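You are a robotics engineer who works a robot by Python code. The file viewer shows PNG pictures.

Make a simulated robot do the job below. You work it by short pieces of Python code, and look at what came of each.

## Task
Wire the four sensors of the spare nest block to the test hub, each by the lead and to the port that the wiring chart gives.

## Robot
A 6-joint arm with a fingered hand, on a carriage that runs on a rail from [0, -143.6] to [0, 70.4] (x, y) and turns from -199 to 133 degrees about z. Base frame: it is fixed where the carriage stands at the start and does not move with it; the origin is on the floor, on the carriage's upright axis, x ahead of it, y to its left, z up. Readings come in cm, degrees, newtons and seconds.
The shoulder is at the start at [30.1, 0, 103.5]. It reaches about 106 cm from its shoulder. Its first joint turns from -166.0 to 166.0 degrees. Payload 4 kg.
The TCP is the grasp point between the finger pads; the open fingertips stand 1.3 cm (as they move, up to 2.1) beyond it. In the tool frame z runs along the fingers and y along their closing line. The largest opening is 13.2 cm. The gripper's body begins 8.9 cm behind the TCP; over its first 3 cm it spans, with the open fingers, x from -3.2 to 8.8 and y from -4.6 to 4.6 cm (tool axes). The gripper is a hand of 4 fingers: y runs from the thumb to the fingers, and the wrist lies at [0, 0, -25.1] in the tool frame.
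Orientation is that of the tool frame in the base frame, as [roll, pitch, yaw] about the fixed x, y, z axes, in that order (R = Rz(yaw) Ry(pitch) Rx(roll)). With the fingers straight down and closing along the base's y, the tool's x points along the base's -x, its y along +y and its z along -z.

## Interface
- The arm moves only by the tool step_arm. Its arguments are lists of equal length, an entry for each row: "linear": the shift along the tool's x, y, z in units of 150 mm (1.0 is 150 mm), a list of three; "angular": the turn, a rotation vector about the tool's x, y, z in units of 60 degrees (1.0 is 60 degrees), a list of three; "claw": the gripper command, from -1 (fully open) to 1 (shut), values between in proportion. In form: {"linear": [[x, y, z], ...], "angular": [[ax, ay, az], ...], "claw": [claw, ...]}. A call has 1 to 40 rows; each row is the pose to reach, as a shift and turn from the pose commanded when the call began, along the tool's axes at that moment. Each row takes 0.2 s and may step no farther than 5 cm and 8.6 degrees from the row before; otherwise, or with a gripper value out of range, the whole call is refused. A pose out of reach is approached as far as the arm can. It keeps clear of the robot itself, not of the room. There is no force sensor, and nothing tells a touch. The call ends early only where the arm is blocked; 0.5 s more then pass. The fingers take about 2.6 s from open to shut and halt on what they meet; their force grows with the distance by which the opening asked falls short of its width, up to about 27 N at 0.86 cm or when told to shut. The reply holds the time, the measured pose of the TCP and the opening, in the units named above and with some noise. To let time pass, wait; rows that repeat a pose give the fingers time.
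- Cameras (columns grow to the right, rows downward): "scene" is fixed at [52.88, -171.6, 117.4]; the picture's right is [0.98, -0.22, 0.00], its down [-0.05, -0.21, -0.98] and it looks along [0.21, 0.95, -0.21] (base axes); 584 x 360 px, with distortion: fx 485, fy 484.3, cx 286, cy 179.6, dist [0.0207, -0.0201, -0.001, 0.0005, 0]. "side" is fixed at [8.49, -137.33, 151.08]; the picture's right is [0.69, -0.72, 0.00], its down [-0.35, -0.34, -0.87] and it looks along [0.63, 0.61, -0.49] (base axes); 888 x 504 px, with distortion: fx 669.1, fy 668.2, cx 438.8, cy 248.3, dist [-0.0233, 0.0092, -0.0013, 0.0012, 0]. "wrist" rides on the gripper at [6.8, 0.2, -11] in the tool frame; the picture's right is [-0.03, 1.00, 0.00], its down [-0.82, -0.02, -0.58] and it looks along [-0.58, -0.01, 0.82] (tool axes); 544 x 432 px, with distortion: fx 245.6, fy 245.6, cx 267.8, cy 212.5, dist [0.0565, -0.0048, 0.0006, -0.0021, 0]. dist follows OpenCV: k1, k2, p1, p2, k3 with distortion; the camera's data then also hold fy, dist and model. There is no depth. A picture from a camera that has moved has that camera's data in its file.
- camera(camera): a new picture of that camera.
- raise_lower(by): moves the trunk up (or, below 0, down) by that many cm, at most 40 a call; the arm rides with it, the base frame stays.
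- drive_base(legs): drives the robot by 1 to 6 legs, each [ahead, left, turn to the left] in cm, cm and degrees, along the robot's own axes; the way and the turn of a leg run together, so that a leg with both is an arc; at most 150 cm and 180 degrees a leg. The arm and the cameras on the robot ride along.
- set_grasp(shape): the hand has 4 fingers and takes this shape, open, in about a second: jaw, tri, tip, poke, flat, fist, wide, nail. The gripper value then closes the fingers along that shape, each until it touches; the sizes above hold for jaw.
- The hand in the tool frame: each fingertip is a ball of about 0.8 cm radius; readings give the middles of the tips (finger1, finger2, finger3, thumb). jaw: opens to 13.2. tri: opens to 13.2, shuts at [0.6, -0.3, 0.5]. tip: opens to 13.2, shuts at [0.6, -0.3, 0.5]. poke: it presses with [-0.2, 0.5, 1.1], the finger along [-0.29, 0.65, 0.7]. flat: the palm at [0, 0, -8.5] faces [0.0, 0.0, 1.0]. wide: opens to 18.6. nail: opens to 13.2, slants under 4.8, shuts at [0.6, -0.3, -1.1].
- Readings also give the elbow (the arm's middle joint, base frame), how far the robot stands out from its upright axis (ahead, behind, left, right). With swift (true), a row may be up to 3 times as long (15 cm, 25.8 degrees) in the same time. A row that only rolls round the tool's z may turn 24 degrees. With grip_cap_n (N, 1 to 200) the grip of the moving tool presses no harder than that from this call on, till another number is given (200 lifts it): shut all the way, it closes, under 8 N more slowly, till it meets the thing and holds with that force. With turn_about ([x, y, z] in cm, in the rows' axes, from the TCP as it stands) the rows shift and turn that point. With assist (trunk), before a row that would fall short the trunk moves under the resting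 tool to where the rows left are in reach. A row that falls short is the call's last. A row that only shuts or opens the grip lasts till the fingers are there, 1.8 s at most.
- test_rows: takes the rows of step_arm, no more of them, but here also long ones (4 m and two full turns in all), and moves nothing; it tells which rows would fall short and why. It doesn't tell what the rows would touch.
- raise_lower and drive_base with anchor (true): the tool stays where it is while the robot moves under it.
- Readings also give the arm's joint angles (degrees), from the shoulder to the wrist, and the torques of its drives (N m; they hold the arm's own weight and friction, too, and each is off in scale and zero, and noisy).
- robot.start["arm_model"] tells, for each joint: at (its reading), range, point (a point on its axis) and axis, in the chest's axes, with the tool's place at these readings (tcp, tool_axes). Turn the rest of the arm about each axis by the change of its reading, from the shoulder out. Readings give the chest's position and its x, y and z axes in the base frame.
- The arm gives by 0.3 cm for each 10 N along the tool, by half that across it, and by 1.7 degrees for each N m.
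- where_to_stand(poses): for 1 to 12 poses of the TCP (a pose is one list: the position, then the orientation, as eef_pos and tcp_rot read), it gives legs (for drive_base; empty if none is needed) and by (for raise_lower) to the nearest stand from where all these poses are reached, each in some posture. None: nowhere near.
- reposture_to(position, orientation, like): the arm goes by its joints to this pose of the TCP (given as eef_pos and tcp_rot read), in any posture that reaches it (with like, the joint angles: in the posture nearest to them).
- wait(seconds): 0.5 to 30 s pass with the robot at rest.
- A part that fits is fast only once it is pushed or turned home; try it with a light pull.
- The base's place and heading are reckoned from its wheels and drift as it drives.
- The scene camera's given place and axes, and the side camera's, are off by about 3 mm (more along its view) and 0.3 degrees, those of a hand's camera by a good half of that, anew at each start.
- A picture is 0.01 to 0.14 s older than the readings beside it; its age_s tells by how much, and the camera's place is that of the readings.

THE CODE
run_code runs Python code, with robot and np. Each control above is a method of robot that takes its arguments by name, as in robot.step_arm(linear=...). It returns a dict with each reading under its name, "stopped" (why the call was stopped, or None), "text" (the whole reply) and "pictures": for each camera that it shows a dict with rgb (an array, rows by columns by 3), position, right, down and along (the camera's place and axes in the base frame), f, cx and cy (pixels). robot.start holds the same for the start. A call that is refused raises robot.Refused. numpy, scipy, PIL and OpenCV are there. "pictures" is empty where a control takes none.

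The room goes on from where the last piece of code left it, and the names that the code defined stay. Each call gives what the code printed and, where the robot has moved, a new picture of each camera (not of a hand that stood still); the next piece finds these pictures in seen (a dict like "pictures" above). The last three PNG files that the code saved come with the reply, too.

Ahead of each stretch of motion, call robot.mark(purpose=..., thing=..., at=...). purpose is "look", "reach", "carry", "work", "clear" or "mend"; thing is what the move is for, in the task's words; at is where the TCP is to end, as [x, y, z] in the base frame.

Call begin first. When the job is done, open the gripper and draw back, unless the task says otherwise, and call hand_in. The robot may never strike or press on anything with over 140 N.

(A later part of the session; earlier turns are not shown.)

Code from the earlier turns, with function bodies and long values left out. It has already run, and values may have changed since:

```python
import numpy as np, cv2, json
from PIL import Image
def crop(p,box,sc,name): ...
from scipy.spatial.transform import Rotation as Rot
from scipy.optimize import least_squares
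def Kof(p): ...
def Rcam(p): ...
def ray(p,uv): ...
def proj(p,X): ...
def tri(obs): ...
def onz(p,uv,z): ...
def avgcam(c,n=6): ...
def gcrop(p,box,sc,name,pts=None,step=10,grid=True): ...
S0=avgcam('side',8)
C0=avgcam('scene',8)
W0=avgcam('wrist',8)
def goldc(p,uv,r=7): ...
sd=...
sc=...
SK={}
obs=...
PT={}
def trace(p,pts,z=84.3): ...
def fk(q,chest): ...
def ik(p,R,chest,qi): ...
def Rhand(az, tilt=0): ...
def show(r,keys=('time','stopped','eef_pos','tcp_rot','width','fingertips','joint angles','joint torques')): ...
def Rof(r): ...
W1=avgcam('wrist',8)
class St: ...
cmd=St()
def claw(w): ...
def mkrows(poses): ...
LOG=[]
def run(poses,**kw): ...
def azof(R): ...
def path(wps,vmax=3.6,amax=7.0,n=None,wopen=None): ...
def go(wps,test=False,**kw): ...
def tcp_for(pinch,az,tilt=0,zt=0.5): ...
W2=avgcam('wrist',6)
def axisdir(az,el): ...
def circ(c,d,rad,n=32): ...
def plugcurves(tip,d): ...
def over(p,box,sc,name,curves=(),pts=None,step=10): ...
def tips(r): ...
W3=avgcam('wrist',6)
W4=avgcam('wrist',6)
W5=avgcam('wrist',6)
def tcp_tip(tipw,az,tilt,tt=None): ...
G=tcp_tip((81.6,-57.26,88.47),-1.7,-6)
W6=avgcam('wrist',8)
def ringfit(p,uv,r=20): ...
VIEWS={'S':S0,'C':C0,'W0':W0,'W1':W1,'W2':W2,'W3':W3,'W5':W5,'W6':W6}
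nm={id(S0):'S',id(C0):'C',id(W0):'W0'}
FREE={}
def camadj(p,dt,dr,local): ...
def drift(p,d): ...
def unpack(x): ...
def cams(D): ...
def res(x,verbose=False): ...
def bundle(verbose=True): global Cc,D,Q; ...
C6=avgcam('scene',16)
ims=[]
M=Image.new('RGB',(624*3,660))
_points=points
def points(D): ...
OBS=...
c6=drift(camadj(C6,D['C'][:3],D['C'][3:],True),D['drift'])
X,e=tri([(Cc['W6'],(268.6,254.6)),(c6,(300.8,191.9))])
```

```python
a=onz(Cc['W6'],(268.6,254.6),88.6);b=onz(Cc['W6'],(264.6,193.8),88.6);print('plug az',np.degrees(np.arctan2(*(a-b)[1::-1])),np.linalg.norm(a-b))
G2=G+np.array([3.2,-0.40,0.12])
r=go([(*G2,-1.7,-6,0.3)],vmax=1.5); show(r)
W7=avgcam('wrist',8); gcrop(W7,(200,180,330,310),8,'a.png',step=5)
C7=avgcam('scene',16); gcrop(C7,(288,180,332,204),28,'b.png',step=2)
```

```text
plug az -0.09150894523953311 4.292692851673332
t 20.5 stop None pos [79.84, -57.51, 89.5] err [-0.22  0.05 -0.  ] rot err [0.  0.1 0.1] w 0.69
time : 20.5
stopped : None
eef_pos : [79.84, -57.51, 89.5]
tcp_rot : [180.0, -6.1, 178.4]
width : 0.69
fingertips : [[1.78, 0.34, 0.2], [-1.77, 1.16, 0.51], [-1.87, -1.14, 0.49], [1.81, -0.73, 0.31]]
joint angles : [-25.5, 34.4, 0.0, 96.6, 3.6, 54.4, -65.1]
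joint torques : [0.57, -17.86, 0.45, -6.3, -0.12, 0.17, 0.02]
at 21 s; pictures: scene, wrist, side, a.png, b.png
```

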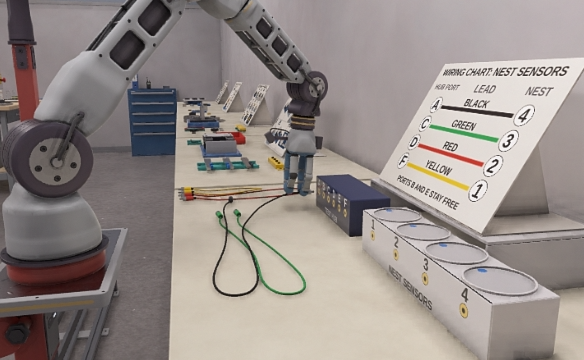

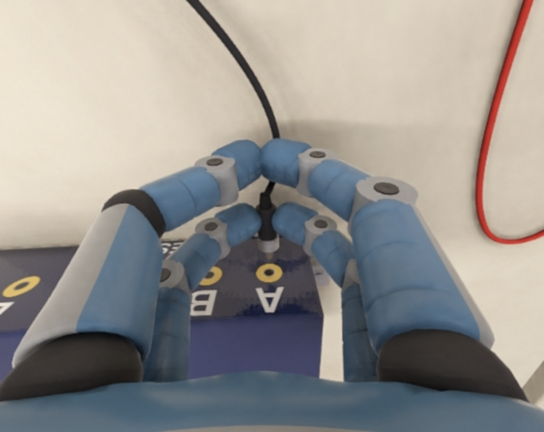

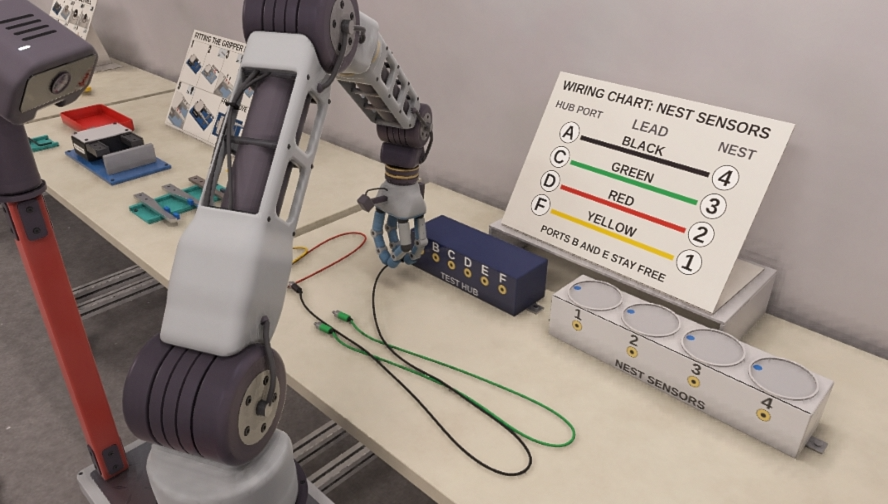

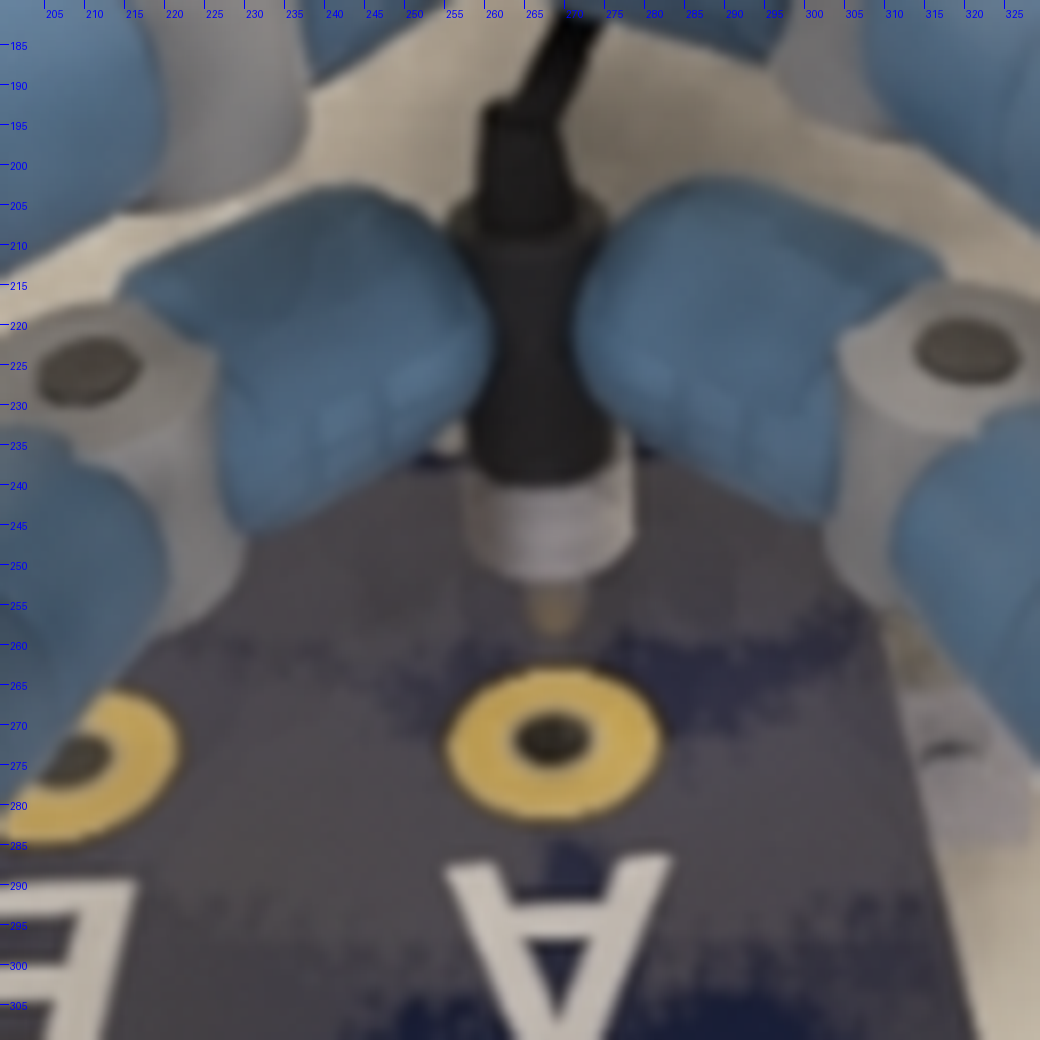

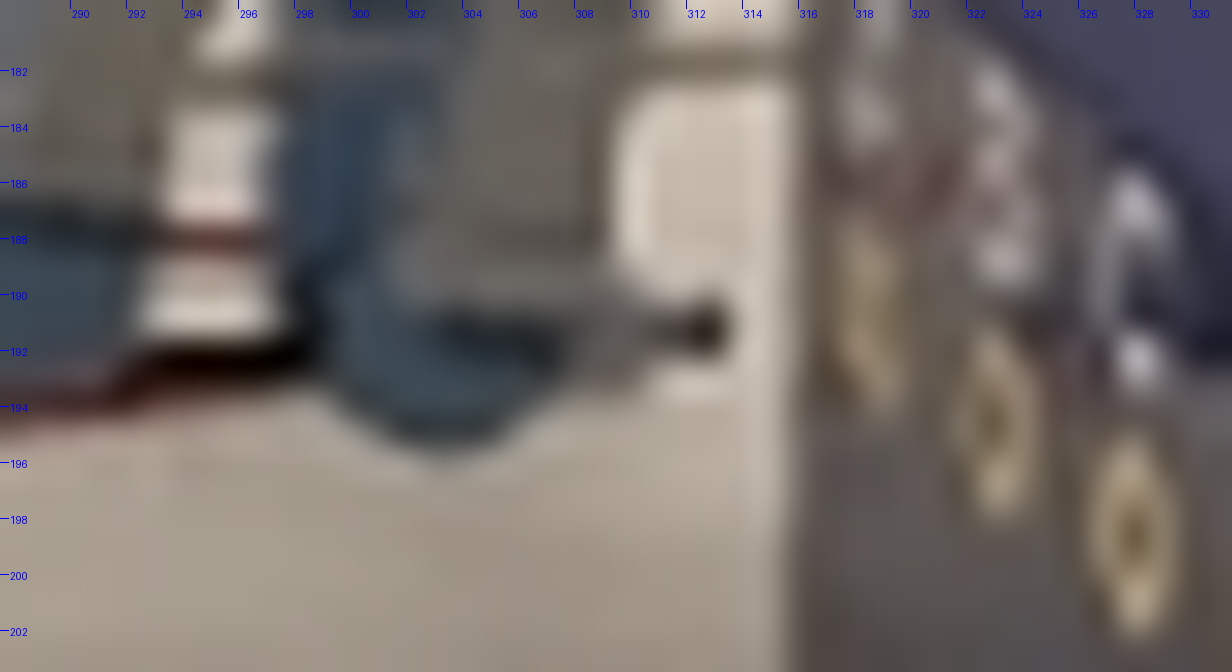

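```python
def adjW(p): return camadj(p,D['mount'][:3],D['mount'][3:],True)
def adjC(p,v='C'): return drift(camadj(p,D[v][:3],D[v][3:],True),D['drift'])
o=ringfit(W7,(268.5,272),22);print([(t[0].round(2),round(t[1],1),round(t[2],1)) for t in o])
oE=ringfit(W7,(21,287),20);print([(t[0].round(2),round(t[1],1),round(t[2],1)) for t in oE])
VIEWS['W7']=W7; OBS+=[('W7','A',o[1][0],.15),('W7','E',oE[1][0],.25)]
bundle()
X,e=tri([(Cc['W7'],(268.8,255.2)),(adjC(C7),(312.4,191.25))]);print('pin centre',X.round(2),e,'socket',Q['A'].round(2),proj(adjC(C7),Q['A']))
pinC=Rcam(Cc['W7'])@(X-Cc['W7']['position']);print(pinC)
print(W7['position']-W6['position'],Cc['W7']['position']-Cc['W6']['position'])
```

```text
[(array([268.78, 272.59]), 18.6, 26.1), (array([268.59, 272.08]), 7.3, 10.6)]
[(array([ 20.73, 286.2 ]), 13.5, 40.5), (array([ 20.96, 285.48]), 4.9, 15.8)]
W1 1 [-0.12 -0.11]; W1 2 [ 0.02 -0.03]; W1 3 [ 0.03 -0.04]; W1 4 [ 0.08 -0.01]; W1 A [-0.36  0.1 ]; W6 A [0.01 0.  ]; W6 B [ 0.05 -0.  ]; W6 FLb [ 0.01 -0.46]; W6 FLt [-0.34  0.35]; W0 FLb [-0.17  0.24]; W0 BLb [0.03 0.52]; W1 FLb [0.81 0.58]; S FLt [-0.79  0.38]; W0 Y1tip [0.05 0.02]; W0 Y1end [-0.01 -0.5 ]; W0 Y2tip [0.29 0.54]; W0 Y2end [-0.04 -0.3 ]; W0 R1tip [-0.05  0.09]; W0 R1end [-0.04 -0.24]; W0 R2tip [0.06 0.27]; W0 R2end [-0.16 -0.23]; W2 R2c [0.35 0.01]; W2 R1c [0.07 0.12]; W5 R2c [-0.33 -0.04]; W5 R1c [-0.1  -0.04]; W5 Y2c [ 0.38 -0.01]; W3 Y2c [-0.5  -0.37]; W5 R2end [-0.61  0.16]; W3 R2end [0.33 0.04]; W7 A [0. 0.]; W7 E [ 0.01 -0.02]; 
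hub [ 8.5905e+01 -5.7709e+01 -5.1000e-02  3.9990e+00  8.8769e+01  8.4488e+01
  9.2142e+01  2.8890e+00  8.7890e+00] [0.11 0.09 0.13 0.01 0.19 0.2  0.19 0.02 0.07]
nest [ 8.5906e+01 -9.2992e+01  6.0000e-03  9.7790e+00  8.8801e+01] [0.14 0.11 0.15 0.03 0.19]
S [ 0.028 -0.087 -0.082 -0.105 -0.193 -0.007] [0.25 0.23 0.24 0.11 0.12 0.11]
C [-0.167 -0.022 -0.016  0.115 -0.249  0.091] [0.23 0.22 0.29 0.1  0.1  0.16]
mount [0.12  0.099 0.196 0.003 0.055 0.077] [0.08 0.11 0.18 0.1  0.07 0.09]
drift [ 0.07  -0.161  0.008] [0.13 0.19 0.12]
cost 35.63366797845283 118
pin centre [ 84.41 -57.62  88.76] [array([ 0. , -1.2]), array([ 0.2, -0.2])] socket [ 85.91 -57.71  88.77] [318.49403908 190.79250805]
[ 0.06540262  2.63511199 15.62485185]
[ 3.18 -0.37  0.08] [ 3.16513313 -0.35721423  0.0574646 ]
at 21 s; pictures: none, as the robot has not moved
```

```python
robot.mark(purpose='work',thing='black lead, press first plug into hub port A',at=[82.2,-57.6,89.5])
G3=G2+np.array([1.65,-0.08,0.03])
r=run([(G2+np.array([dx,-0.08,0.03]),cmd.R,0.3) for dx in (0.3,0.75,1.15,1.45,1.65)]); show(r)
W8=avgcam('wrist',8); gcrop(W8,(200,180,330,310),8,'a.png',step=5)
C8=avgcam('scene',12); gcrop(C8,(288,180,332,204),28,'b.png',step=2)
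print(W8['position']-W7['position'])
```

```text
t 21.8 stop None pos [81.54, -57.46, 89.52] err [-0.17  0.18 -0.01] rot err [ 0.1  0.3 -0. ] w 0.69
time : 21.8
stopped : None
eef_pos : [81.54, -57.46, 89.52]
tcp_rot : [179.9, -6.3, 178.3]
width : 0.69
fingertips : [[1.78, 0.34, 0.2], [-1.81, 1.01, 0.51], [-1.87, -1.14, 0.49], [1.81, -0.73, 0.31]]
joint angles : [-24.7, 36.0, 0.0, 93.7, 3.4, 56.0, -65.7]
joint torques : [0.65, -18.29, 0.48, -7.77, -0.36, -0.69, 0.11]
[ 1.58 -0.05 -0.02]
at 22 s; pictures: scene, wrist, side, a.png, b.png
```

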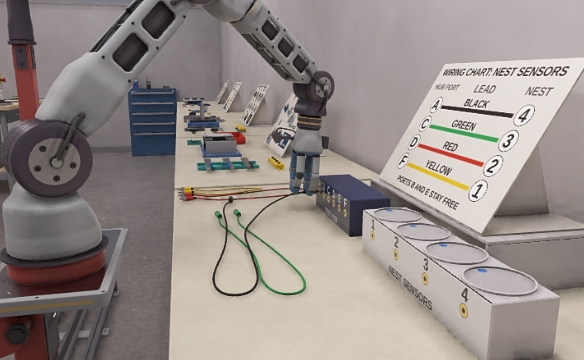

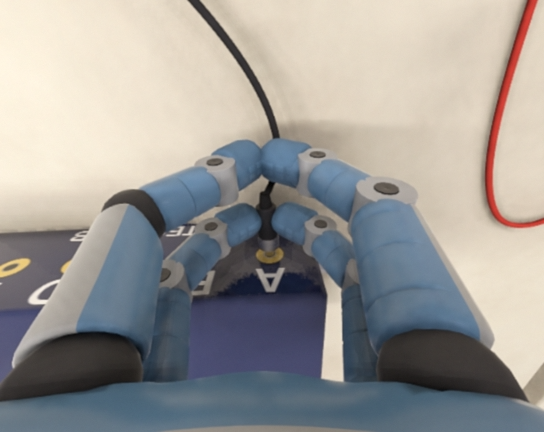

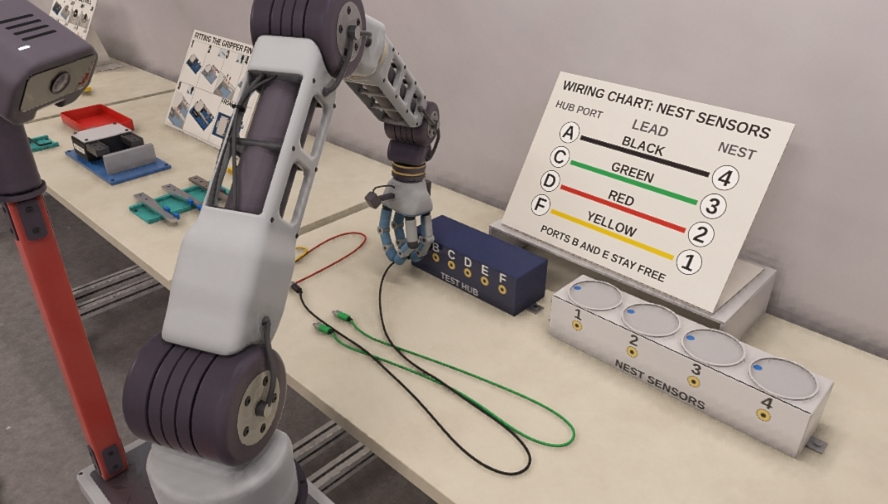

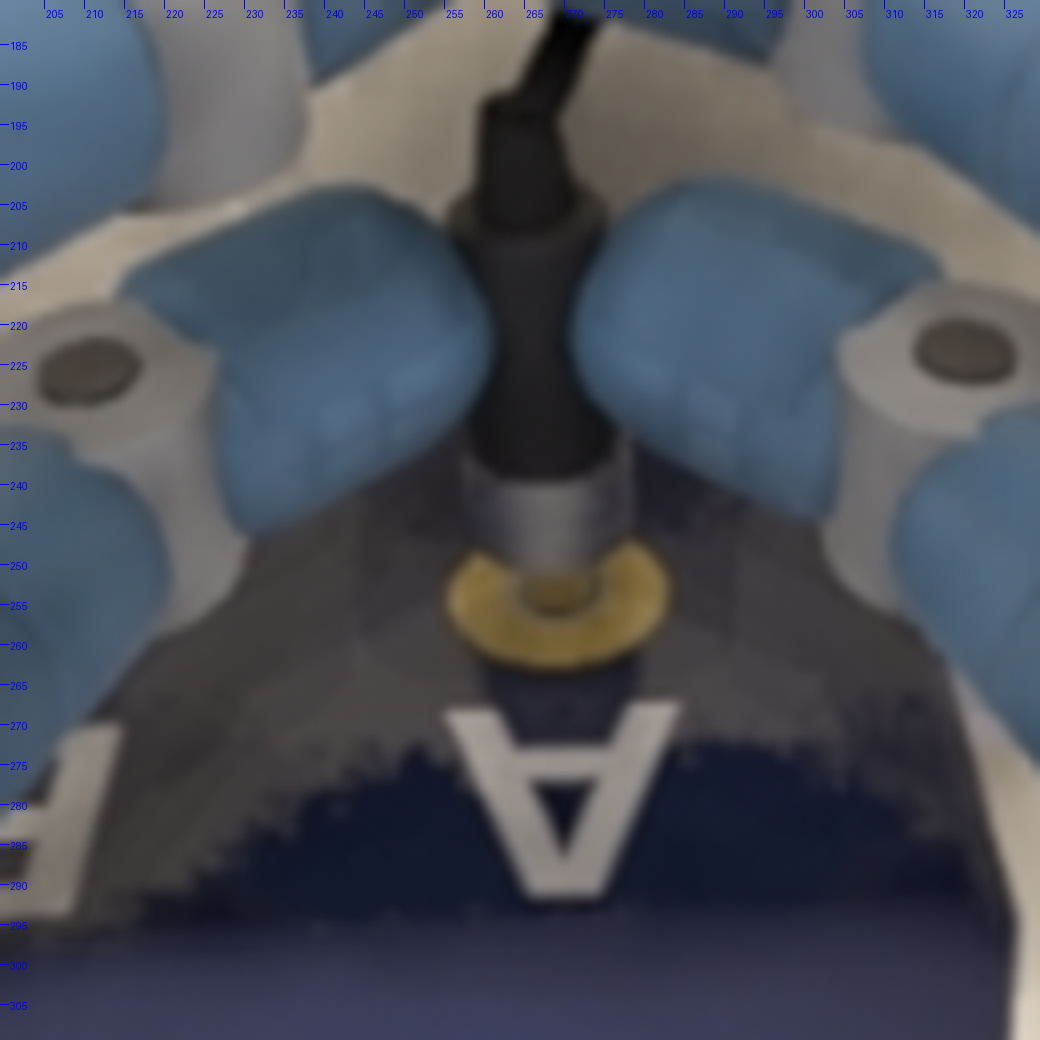

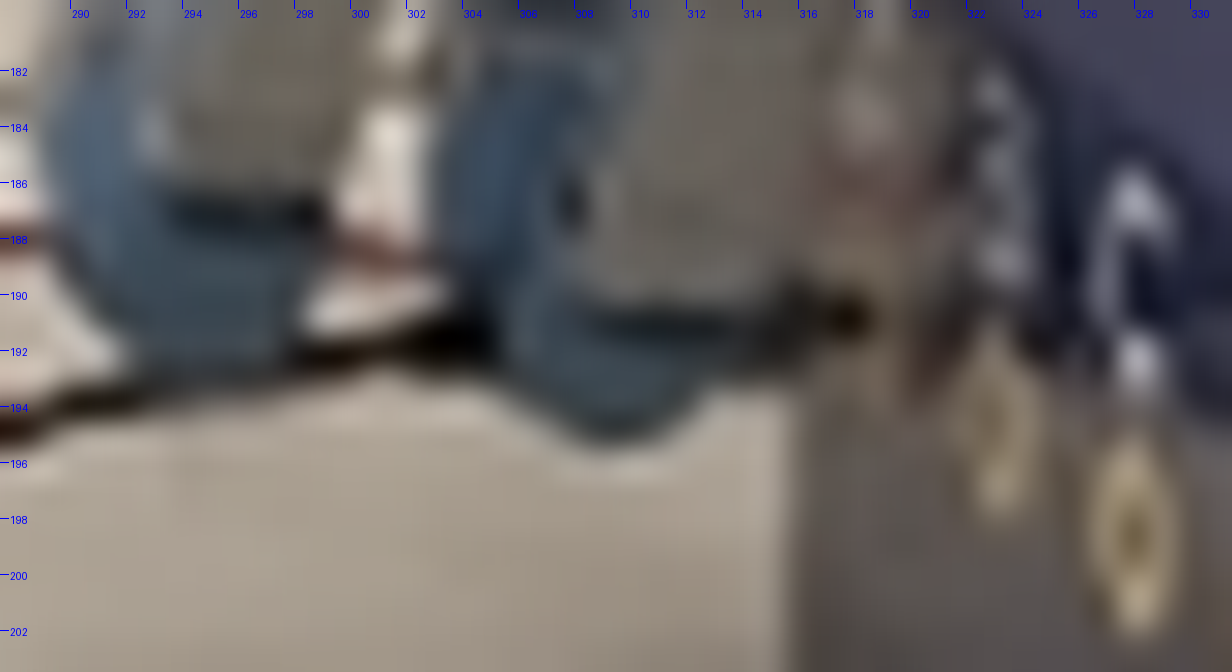

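```python
def force(r,r0):
    # force of the hand on the thing, from the change of the drives' torques
    q=np.array(r['joint angles']);ch=np.array(r['chest position']);p,R,pts=fk(q,ch);J=[]
    for i in [0,1,3,4,5]:
        dq=q.copy();dq[i]+=.01;p2,R2,_=fk(dq,ch);J.append(((p2+R2@[-4,0,.5])-(p+R@[-4,0,.5]))/100/np.radians(.01))
    J=np.array(J);dt=(np.array(r['joint torques'])-r0['joint torques'])[[0,1,3,4,5]];w=1/np.array([.6,.9,.7,.12,.12])
    return np.linalg.lstsq(J*w[:,None],dt*w,rcond=None)[0].round(1)
r0=LOG[-2][2];print(force(r,r0))
r=run([(G3+np.array([dx,0,0]),cmd.R,0.3) for dx in (0.2,0.4,0.6,0.75)]); show(r);print(force(r,r0))
W9=avgcam('wrist',8); gcrop(W9,(200,180,330,310),8,'a.png',step=5)
C9=avgcam('scene',12); gcrop(C9,(288,180,332,204),28,'b.png',step=2)
print(W9['position']-W7['position'])
```

```text
[ 3.4  0.6 -0.1]
t 23.0 stop None pos [82.29, -57.59, 89.78] err [-0.17  0.05  0.25] rot err [ 0.1  0.3 -0. ] w 0.58
time : 23.0
stopped : None
eef_pos : [82.29, -57.59, 89.78]
tcp_rot : [179.9, -6.3, 178.3]
width : 0.58
fingertips : [[1.84, 0.47, 0.3], [-1.75, 0.77, 0.45], [-1.85, -0.82, 0.32], [1.81, -0.73, 0.31]]
joint angles : [-24.5, 36.6, 0.0, 92.2, 3.4, 56.8, -65.9]
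joint torques : [1.72, -17.37, 0.42, -7.54, -0.71, -1.28, 0.06]
[ 6.2 -0.1 -2.7]
[2.275  0.055  0.1575]
at 25 s; pictures: scene, wrist, side, a.png, b.png
```

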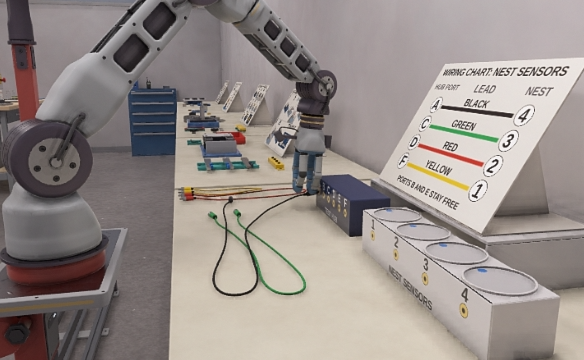

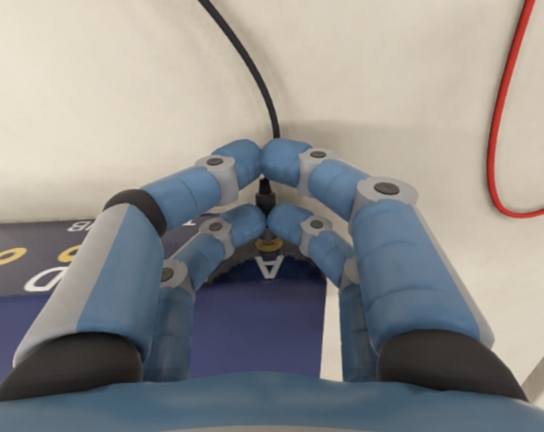

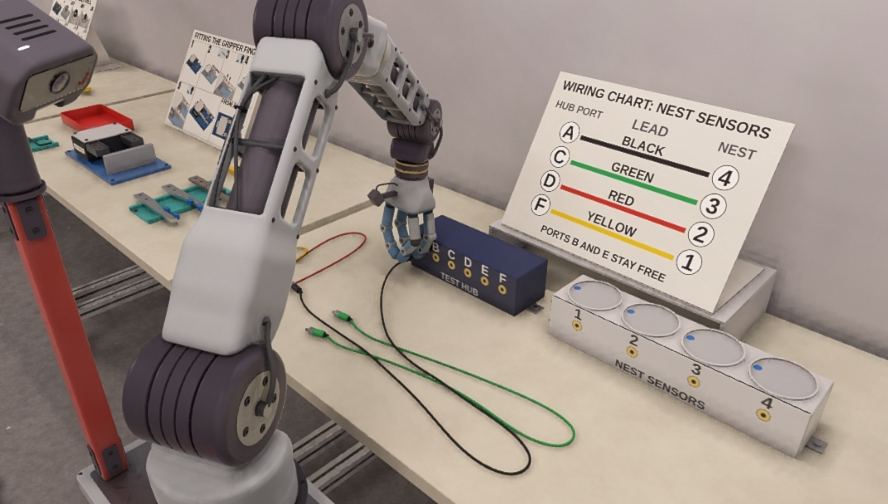

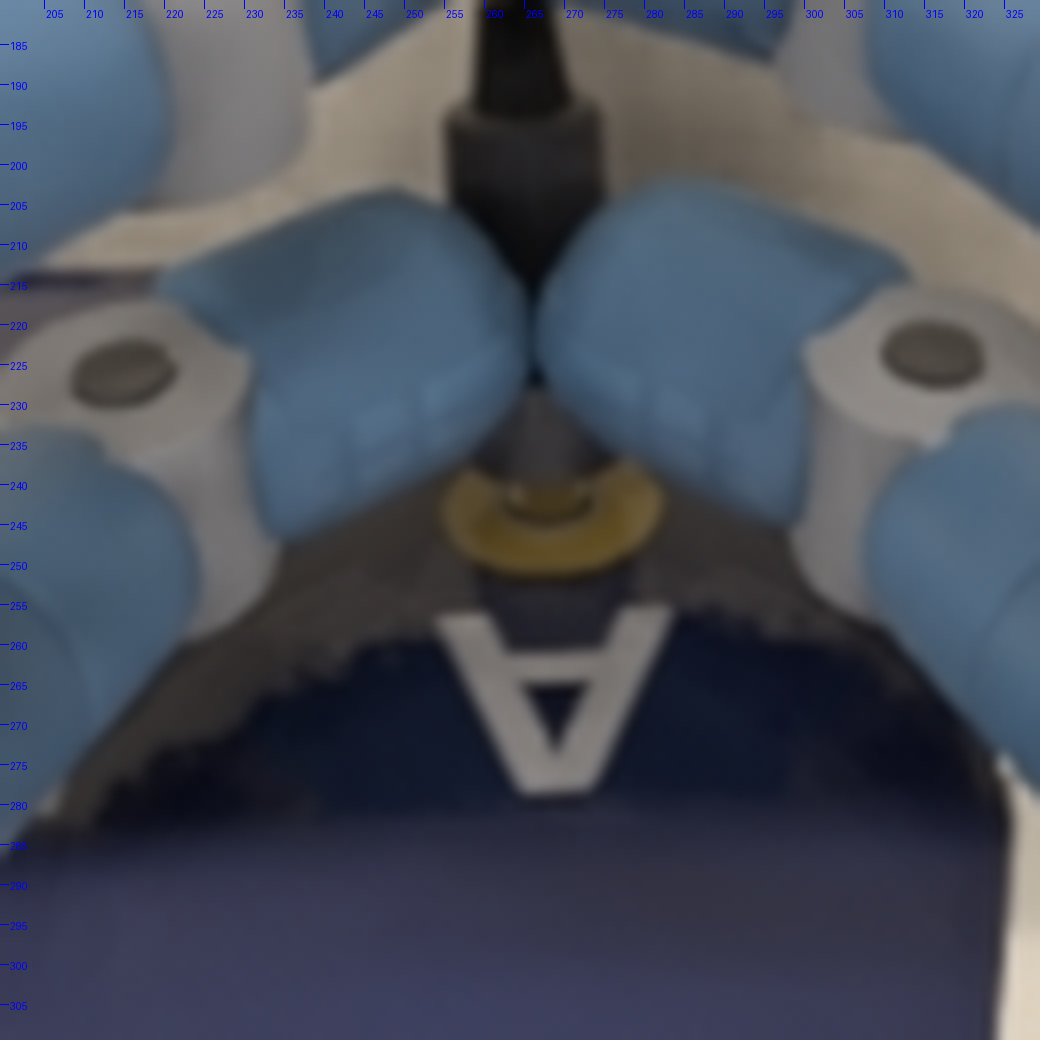

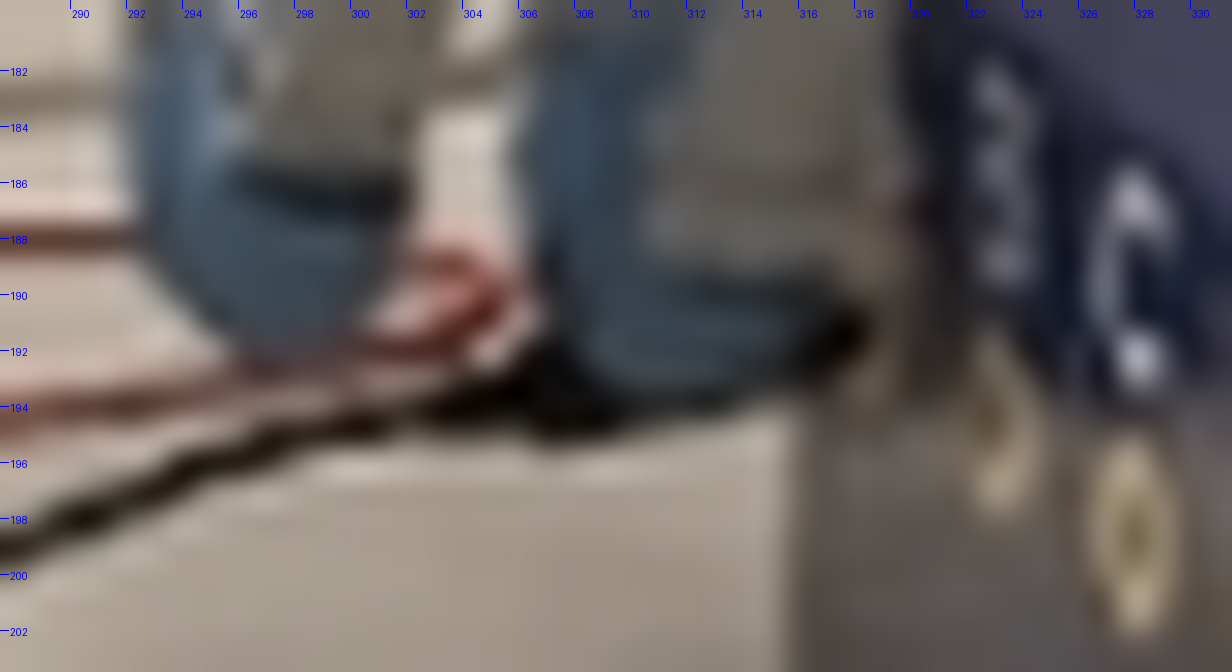

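```python
robot.mark(purpose='mend',thing='black lead, regrip first plug at hub port A',at=[81.5,-57.6,89.0])
r=run([(cmd.p+np.array([-0.05,0,0.05]),cmd.R,1.9),(cmd.p+np.array([-0.1,0,0.05]),cmd.R,1.9)]); show(r);print(force(r,r0))
W10=avgcam('wrist',8); gcrop(W10,(200,160,330,290),8,'a.png',step=5)
C10=avgcam('scene',12); gcrop(C10,(288,180,332,214),28,'b.png',step=2)
```

```text
t 25.7 stop None pos [82.39, -57.53, 89.62] err [0.03 0.11 0.04] rot err [ 0.1  0.1 -0. ] w 1.9
time : 25.7
stopped : None
eef_pos : [82.39, -57.53, 89.62]
tcp_rot : [179.9, -6.1, 178.3]
width : 1.9
fingertips : [[1.78, 1.75, 0.5], [-1.89, 1.84, 0.44], [-1.68, -1.81, 0.51], [1.81, -1.69, 0.55]]
joint angles : [-24.4, 36.7, 0.0, 92.1, 3.3, 56.6, -65.9]
joint torques : [0.01, -18.32, 0.49, -6.09, -0.02, 0.14, 0.05]
[-0.2  0.6  0.3]
at 26 s; pictures: scene, wrist, side, a.png, b.png
```

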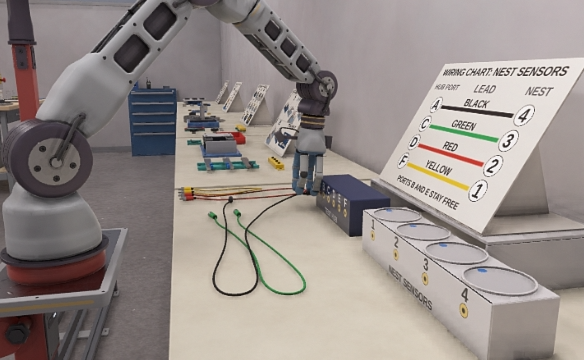

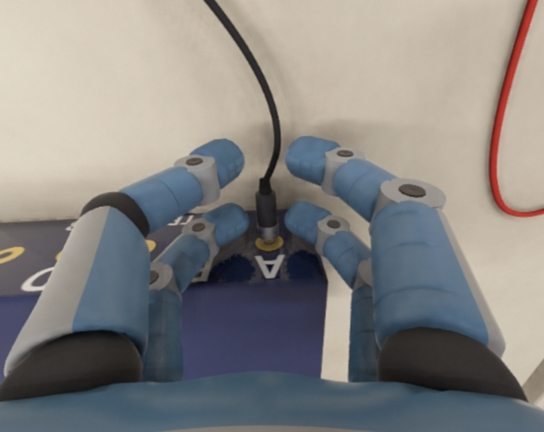

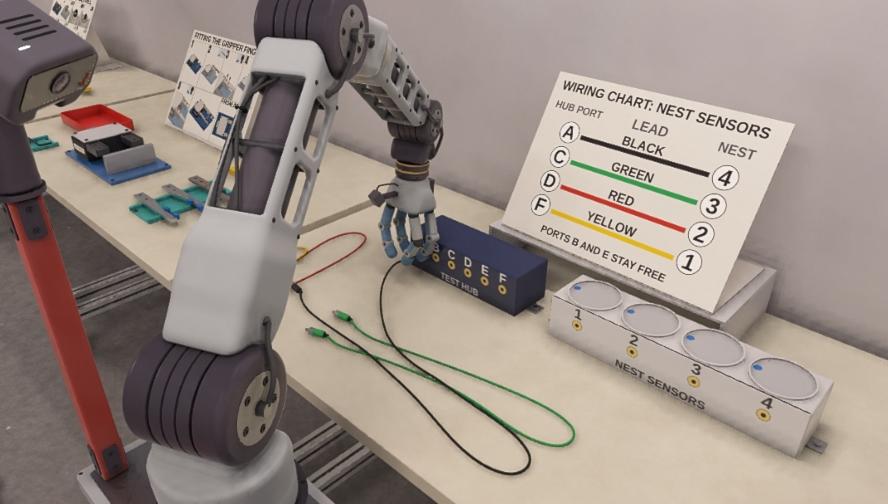

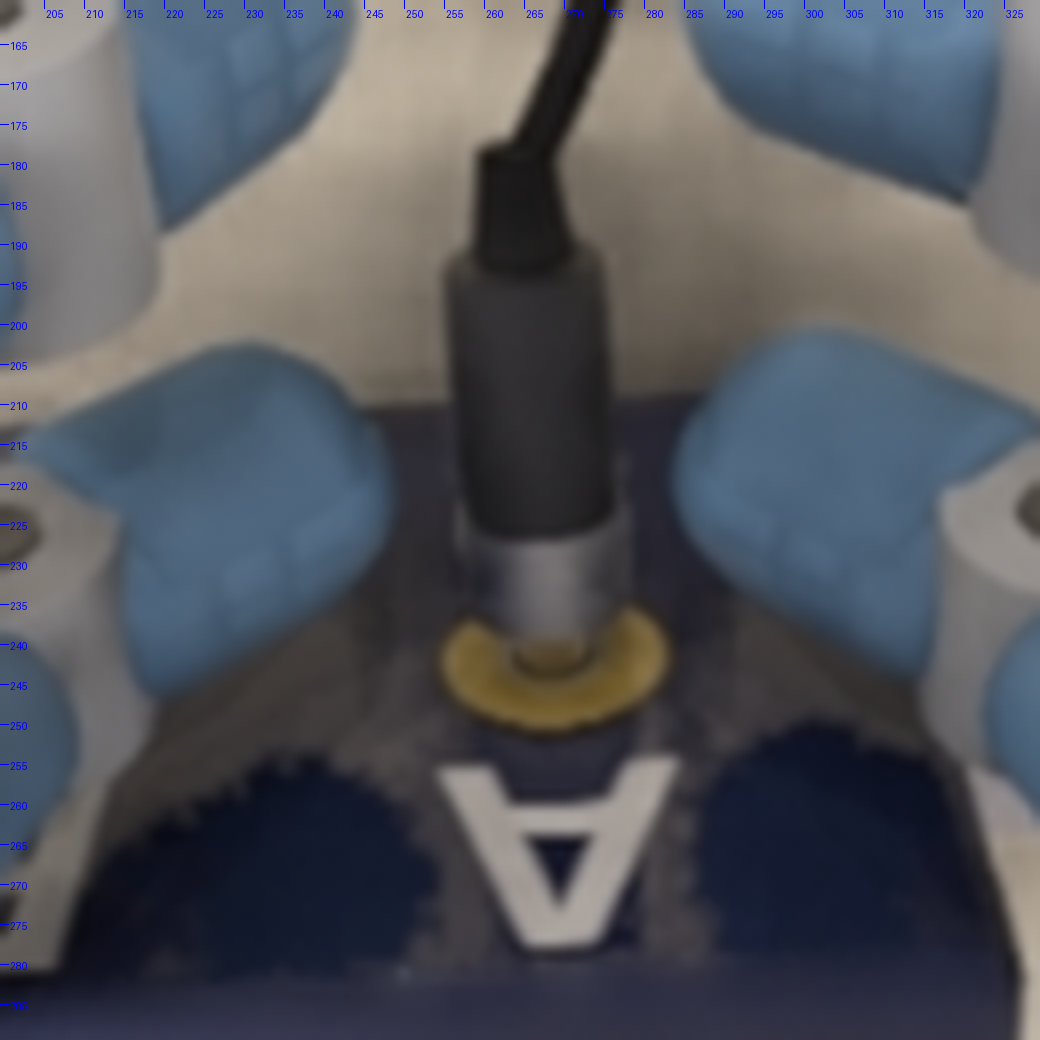

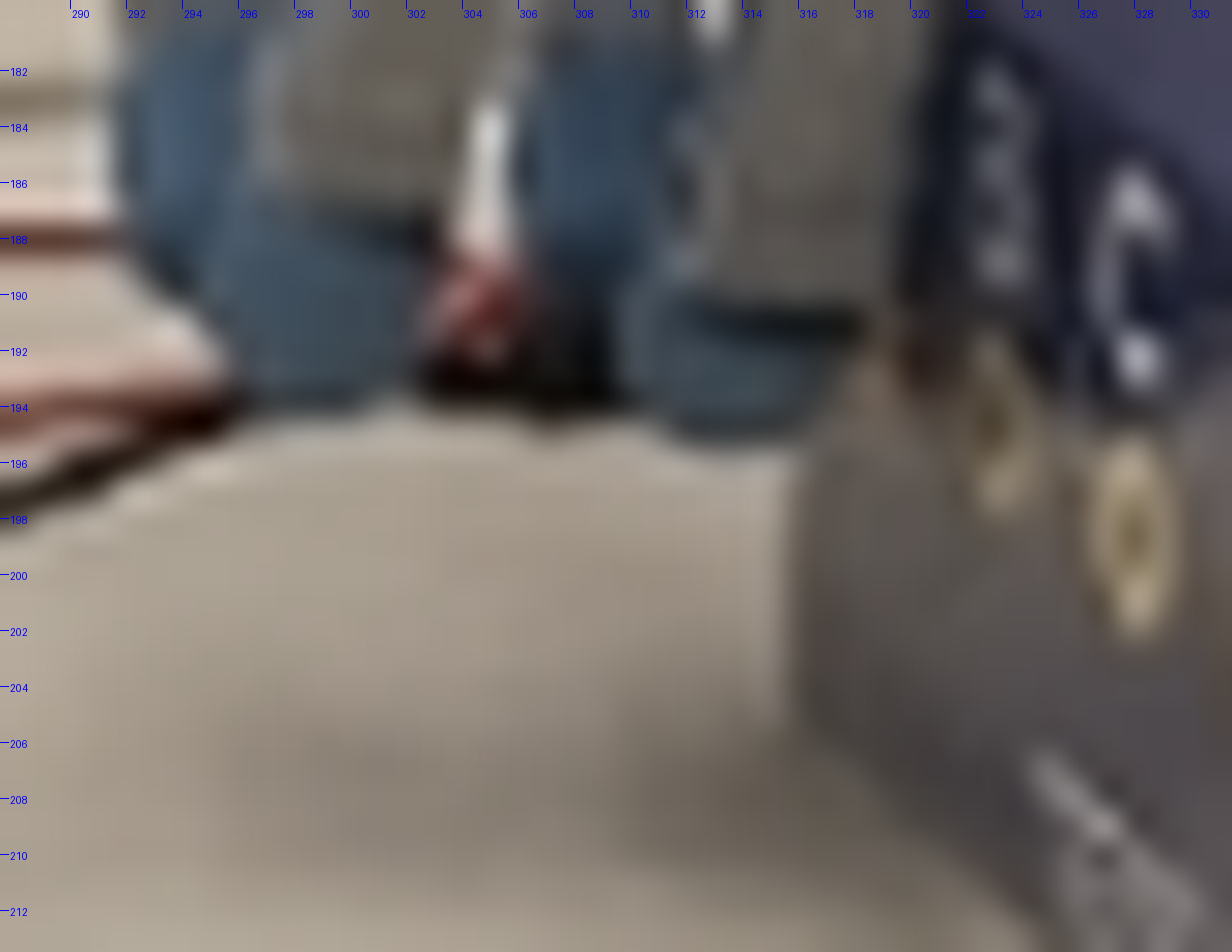

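```python
G4=np.array([81.55,-57.66,89.12])
r=run([((cmd.p+G4)/2,cmd.R,1.9),(G4,cmd.R,1.9),(G4,cmd.R,1.9),(G4,cmd.R,0.0)]); show(r);print(force(r,r0))
W11=avgcam('wrist',8); gcrop(W11,(200,160,330,290),8,'a.png',step=5)
C11=avgcam('scene',12); gcrop(C11,(288,180,332,204),28,'b.png',step=2)
```

```text
t 27.8 stop None pos [81.46, -57.65, 89.2] err [-0.09  0.01  0.08] rot err [0.1 0.1 0.1] w 0.25
time : 27.8
stopped : None
eef_pos : [81.46, -57.65, 89.2]
tcp_rot : [179.9, -6.1, 178.4]
width : 0.25
fingertips : [[1.78, 0.48, 0.39], [-1.8, 1.03, 0.5], [-1.8, -1.0, 0.38], [1.81, -0.33, 0.38]]
joint angles : [-24.7, 36.1, 0.0, 94.0, 3.4, 55.3, -65.7]
joint torques : [0.44, -18.3, 0.45, -6.05, -0.14, 0.07, 0.04]
[0.3 0.1 0.1]
at 28 s; pictures: scene, wrist, side, a.png, b.png
```

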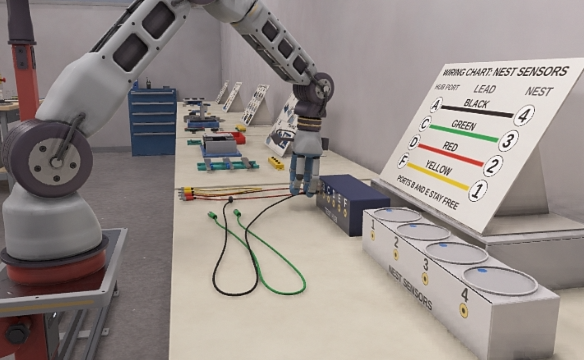

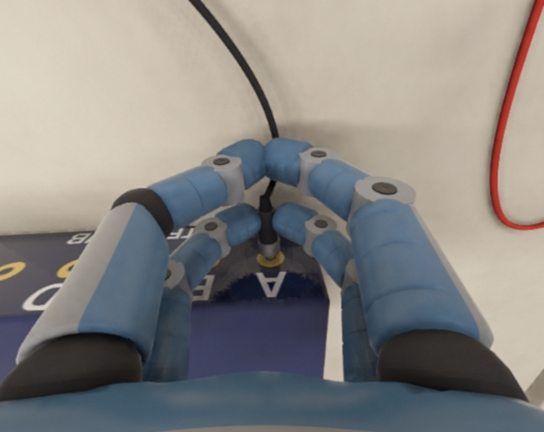

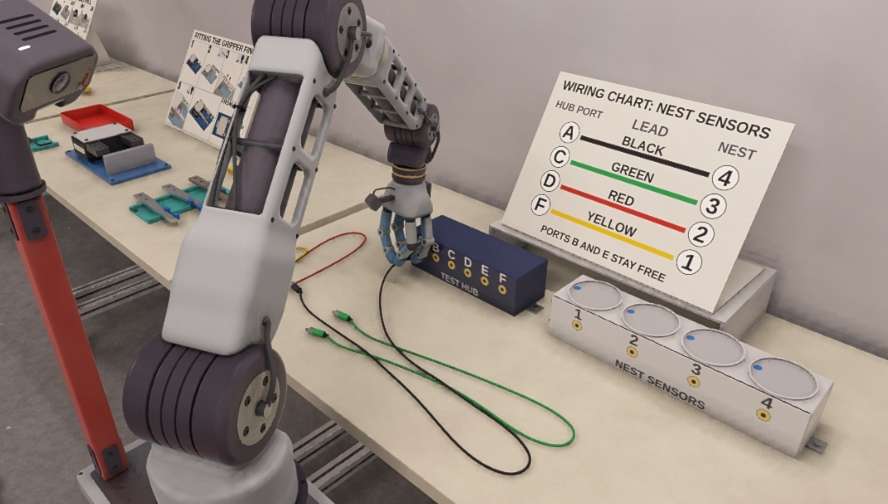

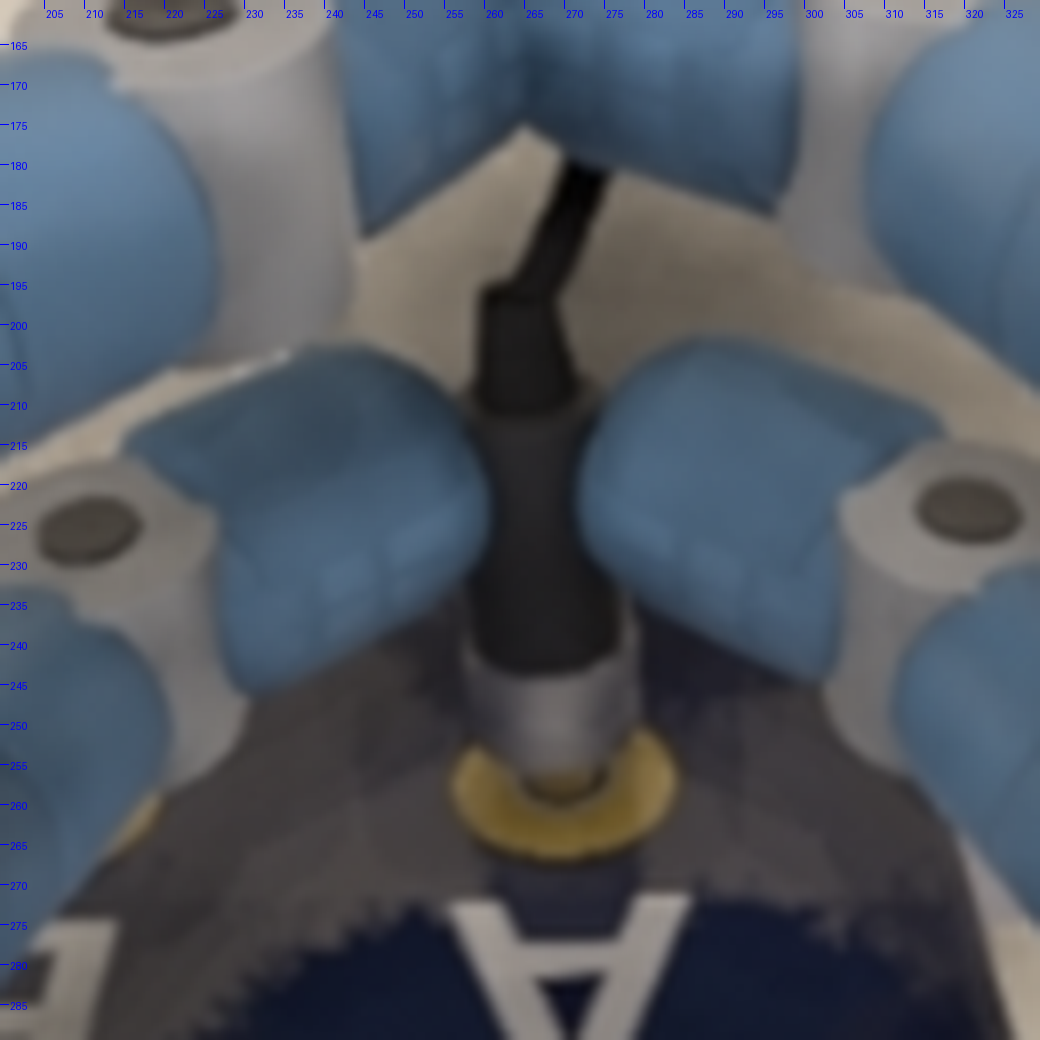

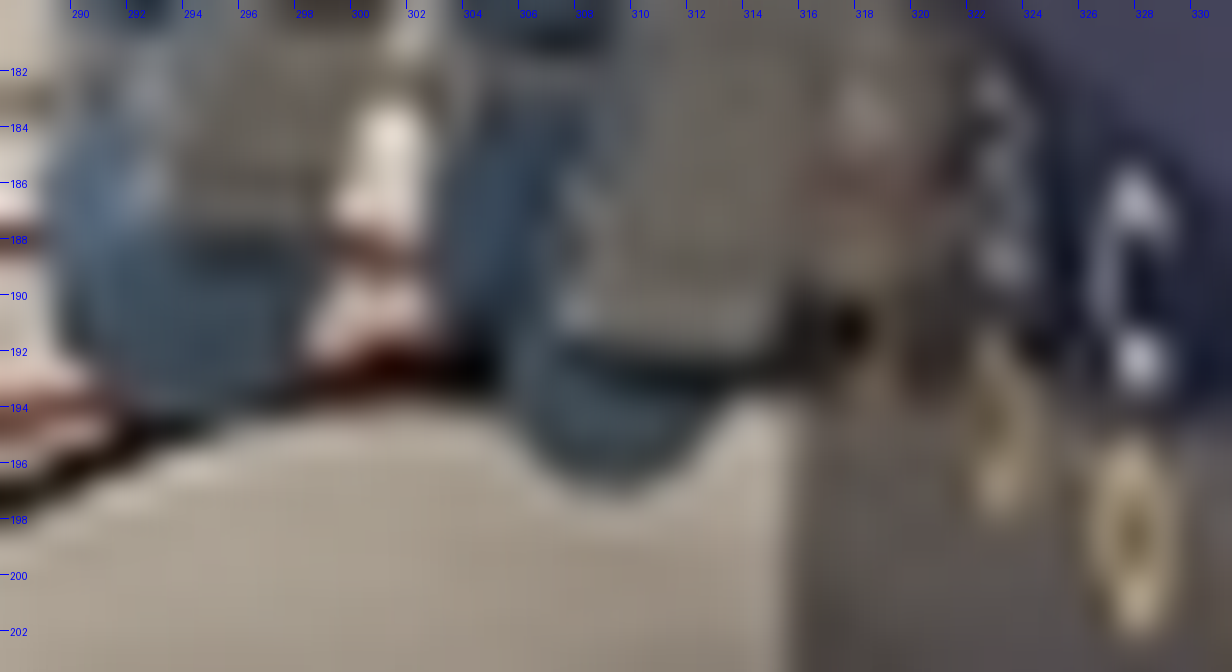

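```python
robot.mark(purpose='work',thing='black lead, press first plug home in hub port A',at=[82.3,-57.6,89.4])
piv=np.array([85.9,-57.7,88.77])
def about(p,R,piv,rv):
    Rr=Rot.from_rotvec(np.radians(rv)).as_matrix(); return piv+Rr@(p-piv),Rr@R
P_=[]
for f,dx in [(.5,0),(1,0.08),(1,0.2),(1,0.32)]:
    p,R=about(G4,cmd.R,piv,np.array([0,3.0,-1.0])*f); P_.append((p+[dx,0,0],R,0.0))
r=run(P_); cmd.tilt=-9;cmd.az=-2.7; show(r);print(force(r,r0))
W12=avgcam('wrist',8); gcrop(W12,(200,160,330,290),8,'a.png',step=5)
C12=avgcam('scene',12); gcrop(C12,(288,180,332,204),28,'b.png',step=2)
```

```text
t 28.9 stop None pos [81.5, -57.54, 89.36] err [-0.4   0.04  0.01] rot err [-0.1  0.4  0.1] w 0.26
time : 28.9
stopped : None
eef_pos : [81.5, -57.54, 89.36]
tcp_rot : [-179.8, -9.4, 177.4]
width : 0.26
fingertips : [[1.82, 0.52, 0.32], [-1.81, 1.0, 0.58], [-1.8, -1.0, 0.38], [1.77, -0.37, 0.28]]
joint angles : [-24.2, 37.8, 0.0, 90.9, 4.8, 59.9, -65.9]
joint torques : [1.53, -19.06, 0.39, -8.74, -0.57, -1.41, 0.08]
[6.3 0.6 0. ]
at 29 s; pictures: scene, wrist, side, a.png, b.png
```

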